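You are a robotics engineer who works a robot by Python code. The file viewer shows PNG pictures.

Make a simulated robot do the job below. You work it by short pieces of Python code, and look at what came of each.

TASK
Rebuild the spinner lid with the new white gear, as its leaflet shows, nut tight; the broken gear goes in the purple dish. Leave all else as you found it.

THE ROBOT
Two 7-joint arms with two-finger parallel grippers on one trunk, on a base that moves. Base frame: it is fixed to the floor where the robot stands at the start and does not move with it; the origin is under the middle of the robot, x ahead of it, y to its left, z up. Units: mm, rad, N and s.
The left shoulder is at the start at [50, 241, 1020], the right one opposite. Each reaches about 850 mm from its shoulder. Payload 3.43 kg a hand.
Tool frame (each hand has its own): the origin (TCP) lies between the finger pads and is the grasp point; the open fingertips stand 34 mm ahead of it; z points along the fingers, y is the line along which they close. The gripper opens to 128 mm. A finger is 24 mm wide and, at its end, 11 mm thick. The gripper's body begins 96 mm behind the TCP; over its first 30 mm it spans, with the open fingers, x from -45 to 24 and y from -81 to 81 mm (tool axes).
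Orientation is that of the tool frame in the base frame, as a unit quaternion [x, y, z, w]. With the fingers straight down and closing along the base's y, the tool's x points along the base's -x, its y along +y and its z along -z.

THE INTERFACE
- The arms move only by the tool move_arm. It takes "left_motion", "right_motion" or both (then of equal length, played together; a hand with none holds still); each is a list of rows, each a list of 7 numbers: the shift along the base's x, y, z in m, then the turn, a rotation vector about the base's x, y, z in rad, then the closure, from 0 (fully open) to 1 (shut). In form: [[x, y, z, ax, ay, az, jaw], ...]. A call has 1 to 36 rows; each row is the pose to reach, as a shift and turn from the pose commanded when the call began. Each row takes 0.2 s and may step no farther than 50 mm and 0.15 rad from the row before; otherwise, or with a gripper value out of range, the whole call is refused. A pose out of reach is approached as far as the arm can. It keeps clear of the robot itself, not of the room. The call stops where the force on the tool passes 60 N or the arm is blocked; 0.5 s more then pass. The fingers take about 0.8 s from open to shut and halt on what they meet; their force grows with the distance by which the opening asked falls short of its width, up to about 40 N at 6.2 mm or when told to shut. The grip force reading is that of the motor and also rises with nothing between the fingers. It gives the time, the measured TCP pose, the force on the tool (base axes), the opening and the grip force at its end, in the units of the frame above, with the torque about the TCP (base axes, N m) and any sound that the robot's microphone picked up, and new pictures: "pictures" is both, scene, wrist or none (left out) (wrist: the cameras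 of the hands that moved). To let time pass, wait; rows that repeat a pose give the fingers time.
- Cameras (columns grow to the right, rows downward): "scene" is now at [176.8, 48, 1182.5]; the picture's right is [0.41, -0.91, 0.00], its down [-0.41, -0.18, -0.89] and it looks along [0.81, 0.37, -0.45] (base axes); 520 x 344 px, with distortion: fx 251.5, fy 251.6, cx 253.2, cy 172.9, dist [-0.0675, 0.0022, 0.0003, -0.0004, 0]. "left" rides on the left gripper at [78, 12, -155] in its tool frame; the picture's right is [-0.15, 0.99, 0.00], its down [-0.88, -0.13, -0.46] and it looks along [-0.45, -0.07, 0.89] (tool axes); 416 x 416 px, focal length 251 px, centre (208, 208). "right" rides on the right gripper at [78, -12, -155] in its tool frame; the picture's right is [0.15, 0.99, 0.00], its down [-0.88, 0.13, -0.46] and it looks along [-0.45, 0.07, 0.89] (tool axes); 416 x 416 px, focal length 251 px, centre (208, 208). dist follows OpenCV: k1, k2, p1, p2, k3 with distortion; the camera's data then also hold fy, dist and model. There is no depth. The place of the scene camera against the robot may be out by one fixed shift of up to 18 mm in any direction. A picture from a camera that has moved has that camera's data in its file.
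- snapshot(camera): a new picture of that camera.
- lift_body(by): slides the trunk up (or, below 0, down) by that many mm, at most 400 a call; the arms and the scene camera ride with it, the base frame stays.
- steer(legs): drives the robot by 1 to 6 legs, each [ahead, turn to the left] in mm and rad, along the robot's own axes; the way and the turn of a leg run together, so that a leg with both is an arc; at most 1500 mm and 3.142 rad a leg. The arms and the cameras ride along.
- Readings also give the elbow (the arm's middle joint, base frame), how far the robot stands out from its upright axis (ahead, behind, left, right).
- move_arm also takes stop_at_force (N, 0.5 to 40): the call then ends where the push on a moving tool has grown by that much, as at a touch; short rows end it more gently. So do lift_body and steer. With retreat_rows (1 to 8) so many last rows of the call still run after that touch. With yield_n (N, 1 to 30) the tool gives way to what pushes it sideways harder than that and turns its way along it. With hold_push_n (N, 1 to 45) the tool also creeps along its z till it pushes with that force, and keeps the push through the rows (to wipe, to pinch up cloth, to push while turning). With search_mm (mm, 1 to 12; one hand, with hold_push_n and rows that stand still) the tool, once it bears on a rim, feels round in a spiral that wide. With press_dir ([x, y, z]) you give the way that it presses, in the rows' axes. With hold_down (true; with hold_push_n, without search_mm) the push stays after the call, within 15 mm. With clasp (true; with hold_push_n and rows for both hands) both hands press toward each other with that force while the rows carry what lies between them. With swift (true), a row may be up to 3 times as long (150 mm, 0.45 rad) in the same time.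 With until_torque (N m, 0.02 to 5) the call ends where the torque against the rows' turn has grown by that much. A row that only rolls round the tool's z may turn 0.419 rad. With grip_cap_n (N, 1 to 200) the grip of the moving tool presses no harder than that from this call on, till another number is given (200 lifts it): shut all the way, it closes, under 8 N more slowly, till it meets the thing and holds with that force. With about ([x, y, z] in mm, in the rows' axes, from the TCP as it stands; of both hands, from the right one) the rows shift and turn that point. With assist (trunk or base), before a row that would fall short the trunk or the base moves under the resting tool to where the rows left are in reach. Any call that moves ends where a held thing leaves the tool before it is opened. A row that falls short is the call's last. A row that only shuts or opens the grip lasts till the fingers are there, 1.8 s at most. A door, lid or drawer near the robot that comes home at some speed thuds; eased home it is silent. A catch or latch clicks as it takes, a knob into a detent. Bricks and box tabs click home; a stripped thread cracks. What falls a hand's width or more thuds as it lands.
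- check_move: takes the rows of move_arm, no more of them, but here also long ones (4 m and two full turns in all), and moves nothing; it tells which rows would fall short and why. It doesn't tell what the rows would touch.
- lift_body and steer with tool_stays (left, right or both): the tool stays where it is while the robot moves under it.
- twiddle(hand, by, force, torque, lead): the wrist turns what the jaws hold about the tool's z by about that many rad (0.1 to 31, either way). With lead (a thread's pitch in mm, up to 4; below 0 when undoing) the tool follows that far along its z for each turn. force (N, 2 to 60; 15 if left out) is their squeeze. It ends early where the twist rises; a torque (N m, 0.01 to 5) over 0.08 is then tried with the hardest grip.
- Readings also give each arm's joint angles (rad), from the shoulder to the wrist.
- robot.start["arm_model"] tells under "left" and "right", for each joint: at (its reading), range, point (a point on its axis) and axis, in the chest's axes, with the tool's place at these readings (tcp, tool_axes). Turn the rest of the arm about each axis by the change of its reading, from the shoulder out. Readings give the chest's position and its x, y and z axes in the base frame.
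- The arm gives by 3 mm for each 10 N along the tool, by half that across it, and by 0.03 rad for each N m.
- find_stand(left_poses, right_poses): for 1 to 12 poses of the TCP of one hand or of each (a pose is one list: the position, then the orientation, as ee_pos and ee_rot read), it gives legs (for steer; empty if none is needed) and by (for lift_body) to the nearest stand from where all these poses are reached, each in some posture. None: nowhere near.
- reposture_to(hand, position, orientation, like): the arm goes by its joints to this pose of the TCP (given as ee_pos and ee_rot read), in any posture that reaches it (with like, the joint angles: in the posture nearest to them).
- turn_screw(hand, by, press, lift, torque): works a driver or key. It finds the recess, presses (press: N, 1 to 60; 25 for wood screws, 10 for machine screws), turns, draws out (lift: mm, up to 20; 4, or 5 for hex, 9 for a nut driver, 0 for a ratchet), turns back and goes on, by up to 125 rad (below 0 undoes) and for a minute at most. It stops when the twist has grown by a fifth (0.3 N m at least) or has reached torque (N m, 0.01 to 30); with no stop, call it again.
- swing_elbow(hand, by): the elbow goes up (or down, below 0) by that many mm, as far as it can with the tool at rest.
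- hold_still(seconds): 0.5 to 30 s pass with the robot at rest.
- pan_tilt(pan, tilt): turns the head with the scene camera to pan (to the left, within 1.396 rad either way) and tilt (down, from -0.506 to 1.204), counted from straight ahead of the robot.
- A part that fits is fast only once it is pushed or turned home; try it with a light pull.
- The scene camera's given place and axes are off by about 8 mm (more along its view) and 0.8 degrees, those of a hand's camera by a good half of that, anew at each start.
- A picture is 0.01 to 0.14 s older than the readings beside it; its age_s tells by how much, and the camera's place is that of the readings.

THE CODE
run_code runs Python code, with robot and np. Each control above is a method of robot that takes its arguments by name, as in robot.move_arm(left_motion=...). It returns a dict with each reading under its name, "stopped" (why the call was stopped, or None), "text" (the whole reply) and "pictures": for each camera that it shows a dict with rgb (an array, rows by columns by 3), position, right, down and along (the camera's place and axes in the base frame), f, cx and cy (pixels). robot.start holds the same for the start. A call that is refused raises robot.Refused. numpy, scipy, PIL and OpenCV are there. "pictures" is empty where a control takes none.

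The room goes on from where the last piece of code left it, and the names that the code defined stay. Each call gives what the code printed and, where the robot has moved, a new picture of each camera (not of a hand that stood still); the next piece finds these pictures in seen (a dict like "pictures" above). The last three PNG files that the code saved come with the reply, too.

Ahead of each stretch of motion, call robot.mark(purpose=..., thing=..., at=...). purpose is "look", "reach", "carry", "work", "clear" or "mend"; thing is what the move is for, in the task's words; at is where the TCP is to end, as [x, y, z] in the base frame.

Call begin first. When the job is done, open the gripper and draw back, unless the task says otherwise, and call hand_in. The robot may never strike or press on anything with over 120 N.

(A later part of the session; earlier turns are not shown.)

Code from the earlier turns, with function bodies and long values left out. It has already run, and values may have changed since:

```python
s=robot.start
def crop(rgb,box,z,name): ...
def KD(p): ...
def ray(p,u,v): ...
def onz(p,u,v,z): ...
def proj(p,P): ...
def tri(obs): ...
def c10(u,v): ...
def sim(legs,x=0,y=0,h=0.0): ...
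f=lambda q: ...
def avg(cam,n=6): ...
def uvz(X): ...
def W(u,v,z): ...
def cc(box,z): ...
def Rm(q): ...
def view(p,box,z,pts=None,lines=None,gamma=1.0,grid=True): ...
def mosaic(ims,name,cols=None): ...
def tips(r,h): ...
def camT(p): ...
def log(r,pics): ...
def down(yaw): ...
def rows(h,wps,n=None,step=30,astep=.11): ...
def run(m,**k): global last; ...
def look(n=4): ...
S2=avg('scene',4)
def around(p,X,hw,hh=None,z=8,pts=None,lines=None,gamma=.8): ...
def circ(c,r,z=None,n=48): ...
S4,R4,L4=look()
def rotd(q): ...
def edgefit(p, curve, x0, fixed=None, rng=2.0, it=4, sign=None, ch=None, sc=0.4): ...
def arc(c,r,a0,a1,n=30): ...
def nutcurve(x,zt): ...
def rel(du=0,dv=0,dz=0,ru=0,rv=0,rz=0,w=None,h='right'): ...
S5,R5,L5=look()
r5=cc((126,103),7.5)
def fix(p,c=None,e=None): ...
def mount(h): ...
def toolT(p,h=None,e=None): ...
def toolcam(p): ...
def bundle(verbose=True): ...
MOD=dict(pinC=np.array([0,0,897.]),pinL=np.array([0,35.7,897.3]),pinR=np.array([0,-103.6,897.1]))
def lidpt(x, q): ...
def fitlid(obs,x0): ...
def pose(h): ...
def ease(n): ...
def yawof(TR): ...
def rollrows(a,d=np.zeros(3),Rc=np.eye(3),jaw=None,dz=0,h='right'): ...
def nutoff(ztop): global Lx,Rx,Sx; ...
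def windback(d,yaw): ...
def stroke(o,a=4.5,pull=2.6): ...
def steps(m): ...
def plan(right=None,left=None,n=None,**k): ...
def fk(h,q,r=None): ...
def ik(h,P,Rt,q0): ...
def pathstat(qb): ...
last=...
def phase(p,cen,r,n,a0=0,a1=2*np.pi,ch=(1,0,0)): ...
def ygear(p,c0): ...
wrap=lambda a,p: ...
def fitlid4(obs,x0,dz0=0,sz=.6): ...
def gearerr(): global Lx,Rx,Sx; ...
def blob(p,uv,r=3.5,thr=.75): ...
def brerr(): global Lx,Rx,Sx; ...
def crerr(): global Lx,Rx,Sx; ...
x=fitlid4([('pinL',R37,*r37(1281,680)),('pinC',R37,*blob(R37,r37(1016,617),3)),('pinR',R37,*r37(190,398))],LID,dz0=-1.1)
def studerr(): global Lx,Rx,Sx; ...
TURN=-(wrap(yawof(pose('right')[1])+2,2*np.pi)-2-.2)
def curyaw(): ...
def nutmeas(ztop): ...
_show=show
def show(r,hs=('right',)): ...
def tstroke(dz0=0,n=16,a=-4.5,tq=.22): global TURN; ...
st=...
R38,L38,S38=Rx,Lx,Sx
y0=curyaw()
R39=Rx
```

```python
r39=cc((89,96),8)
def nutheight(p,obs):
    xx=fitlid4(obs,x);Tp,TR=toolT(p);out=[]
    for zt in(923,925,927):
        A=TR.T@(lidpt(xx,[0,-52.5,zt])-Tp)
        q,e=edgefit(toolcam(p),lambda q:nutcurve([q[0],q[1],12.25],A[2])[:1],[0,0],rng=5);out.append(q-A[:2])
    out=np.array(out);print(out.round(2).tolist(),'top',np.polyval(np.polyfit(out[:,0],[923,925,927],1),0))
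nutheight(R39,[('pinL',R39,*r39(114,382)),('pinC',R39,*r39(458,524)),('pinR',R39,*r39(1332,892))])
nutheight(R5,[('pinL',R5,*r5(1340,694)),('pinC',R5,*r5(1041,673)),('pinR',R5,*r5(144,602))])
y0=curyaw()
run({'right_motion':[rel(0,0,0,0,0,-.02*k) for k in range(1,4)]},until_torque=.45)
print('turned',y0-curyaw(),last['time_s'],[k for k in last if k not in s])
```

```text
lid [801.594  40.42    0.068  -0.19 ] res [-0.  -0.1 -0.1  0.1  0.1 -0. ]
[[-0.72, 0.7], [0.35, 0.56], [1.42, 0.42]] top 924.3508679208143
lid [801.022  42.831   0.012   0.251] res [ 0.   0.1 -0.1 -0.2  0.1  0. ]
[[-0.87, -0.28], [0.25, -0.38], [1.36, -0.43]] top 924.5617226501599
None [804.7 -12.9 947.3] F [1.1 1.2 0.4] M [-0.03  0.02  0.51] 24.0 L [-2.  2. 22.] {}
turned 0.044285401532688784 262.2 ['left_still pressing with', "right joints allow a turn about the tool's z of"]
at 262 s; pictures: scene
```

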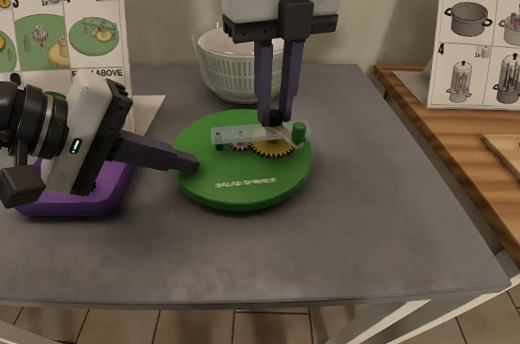

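```python
pr,Rr=pose('right');pl,Rl=pose('left')
robot.mark(purpose='clear',thing='spinner lid',at=W(745,-115,1020).tolist())
run({'right_motion':[rel(w=40)]})
m=plan(right=[(pr+[0,0,40],None,40),(W(785,-45,1015),None,60),(W(745,-115,1020),None,80)],left=[(pl+[0,0,40],None,0),(pl+W(-15,15,85),None,30),(pl+W(-45,45,125),None,70)])
t=robot.check_move(**m)['text'];print(t)
run(m);_show(last)
S40,R40,L40=look(6)
around(S40,W(795,10,895),70,48,11).save('a.png')
mosaic([view(S2,(0,0,520,344),1.6),view(S40,(0,0,520,344),1.6)],'b.png')
mosaic([around(L40,W(795,0,895),60,60,6),around(R40,W(795,0,895),60,60,6)],'c.png')
```

```text
None [804.9 -13.1 947.4] F [-0.6 -0.8  0.6] M [ 0.03 -0.03 -0.03] 40.2 L [-2.  3. 24.] {'right_mean force': [0.33, -0.13, -0.11]}
every row is in reach
None [ 747.3 -115.5 1019.4] F [ 0.7 -0.9 -0.7] M [ 0.02  0.03 -0.03] 80.0 L [-1. -0.  0.] {}
stopped: None {"left joints allow a turn about the tool's z of": [1.396, -4.538], "right joints allow a turn about the tool's z of": [2.618, -3.665]}
left [ 700.2  180.6 1008.1] F [-0.8 -0.4  0.2] M [-0.02  0.05  0.04] w 69.8 g 0.0 [1.796, 1.201, -1.246, 2.197, -1.196, 1.138, -1.539] elb [ 464.  562. 1057.]
right [ 747.3 -115.5 1019.4] F [ 0.7 -0.9 -0.7] M [ 0.02  0.03 -0.03] w 80.0 g 0.1 [2.257, 0.557, -1.787, 1.527, -1.007, 1.751, 0.689] elb [ 565. -349. 1188.]
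right tcp [ 746.99 -116.24 1018.52] tip [ 747.25 -116.14  984.52] rot [ 0.011  0.003 -2.861]
left tcp [ 699.4   181.14 1006.91] tip [711.65 159.89 983.36] rot [-0.787 -0.21   0.494]
scene box (190, 86, 330, 182) z 11
left box (109, 76, 229, 196) z 6
right box (55, 8, 175, 128) z 6
at 265 s; pictures: scene, right, left, a.png, b.png, c.png
```

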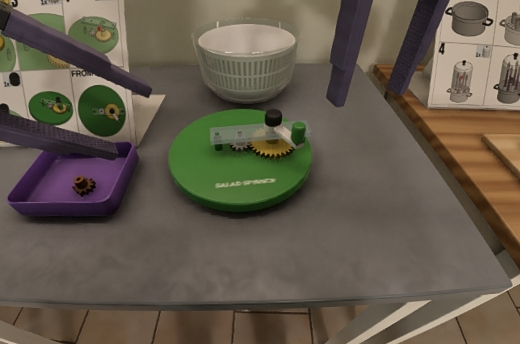

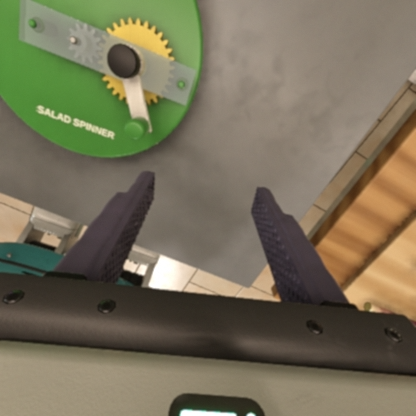

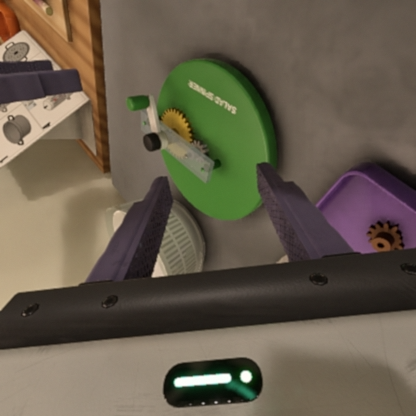

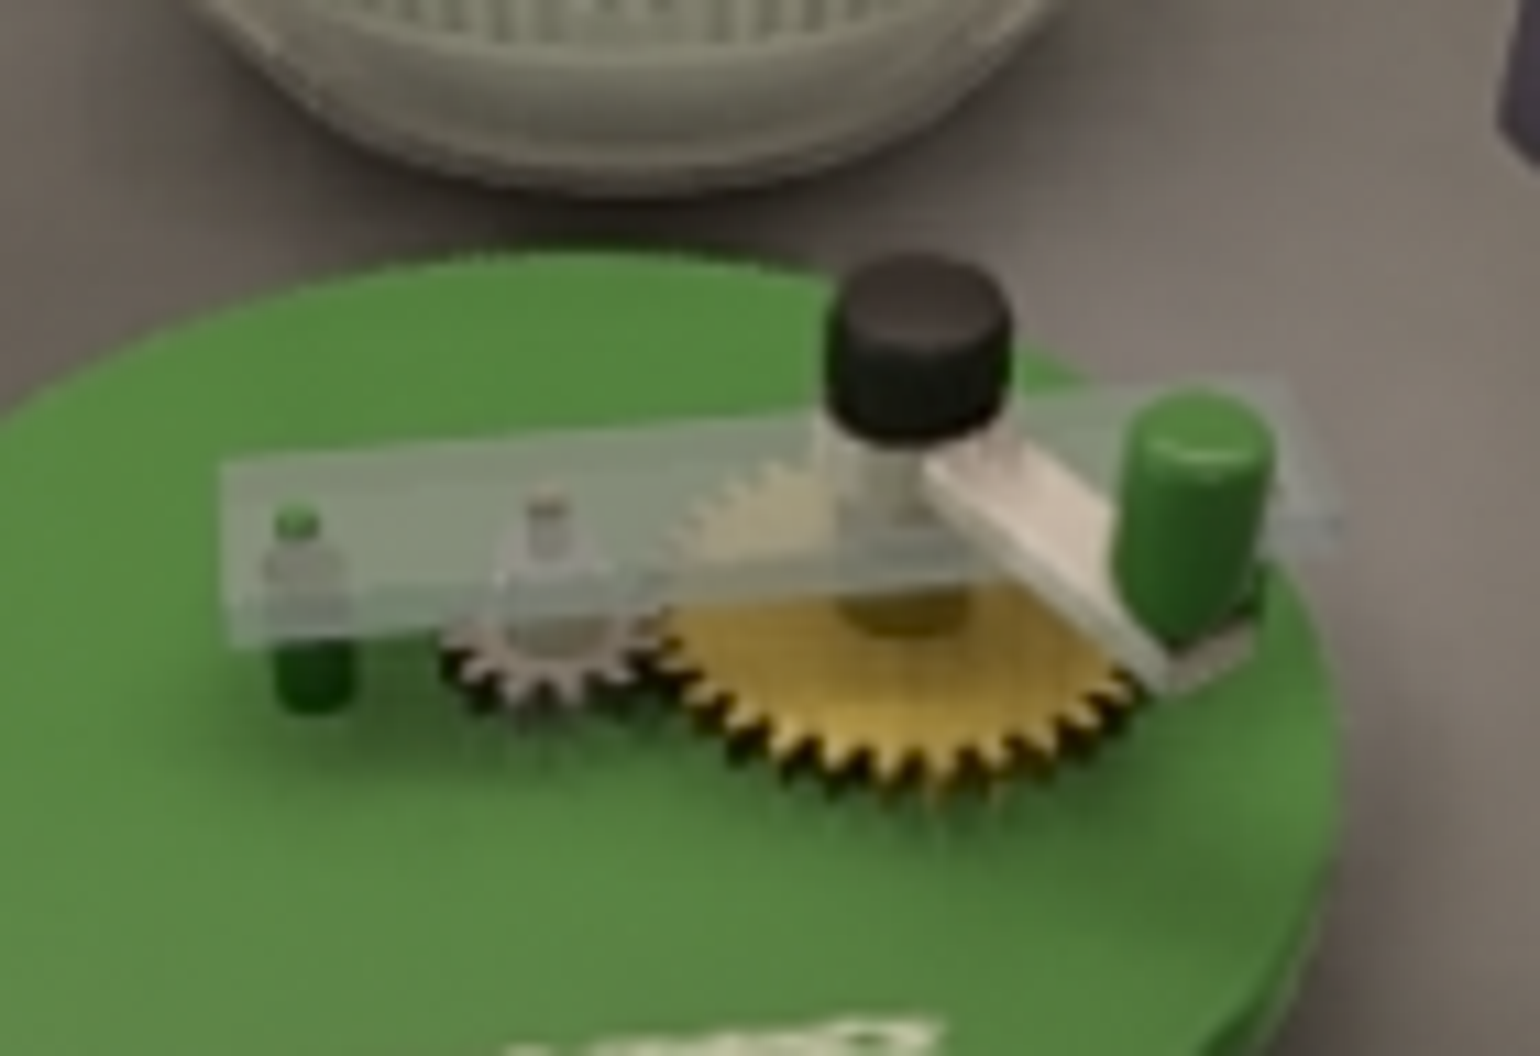

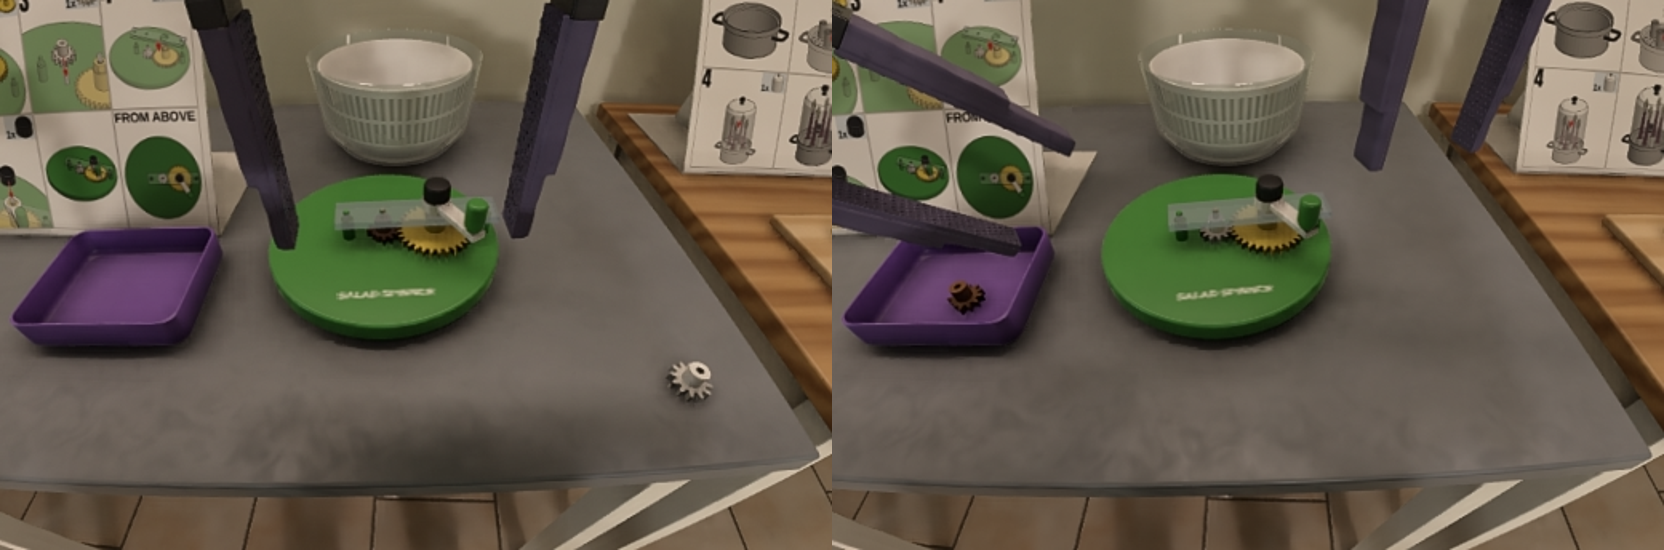

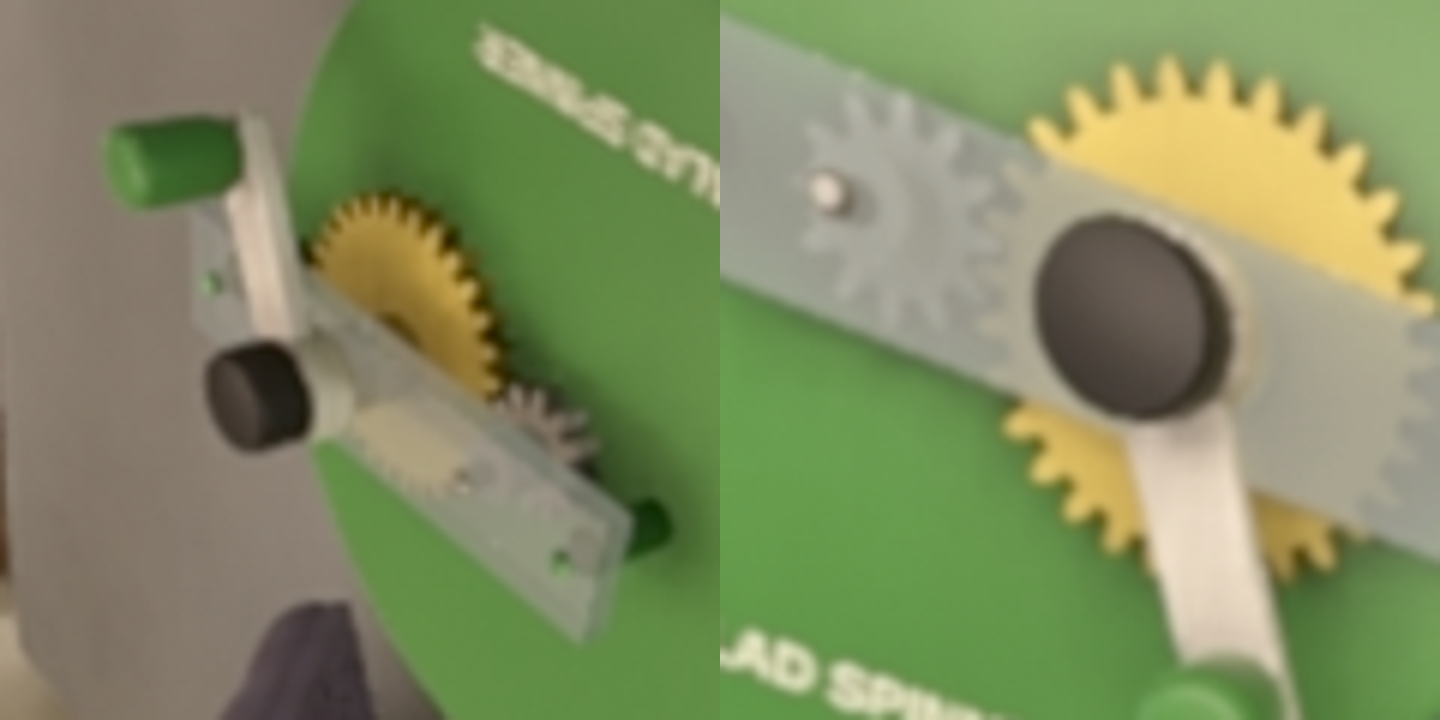

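Request:
hand_in()

```text
Handed in.
```

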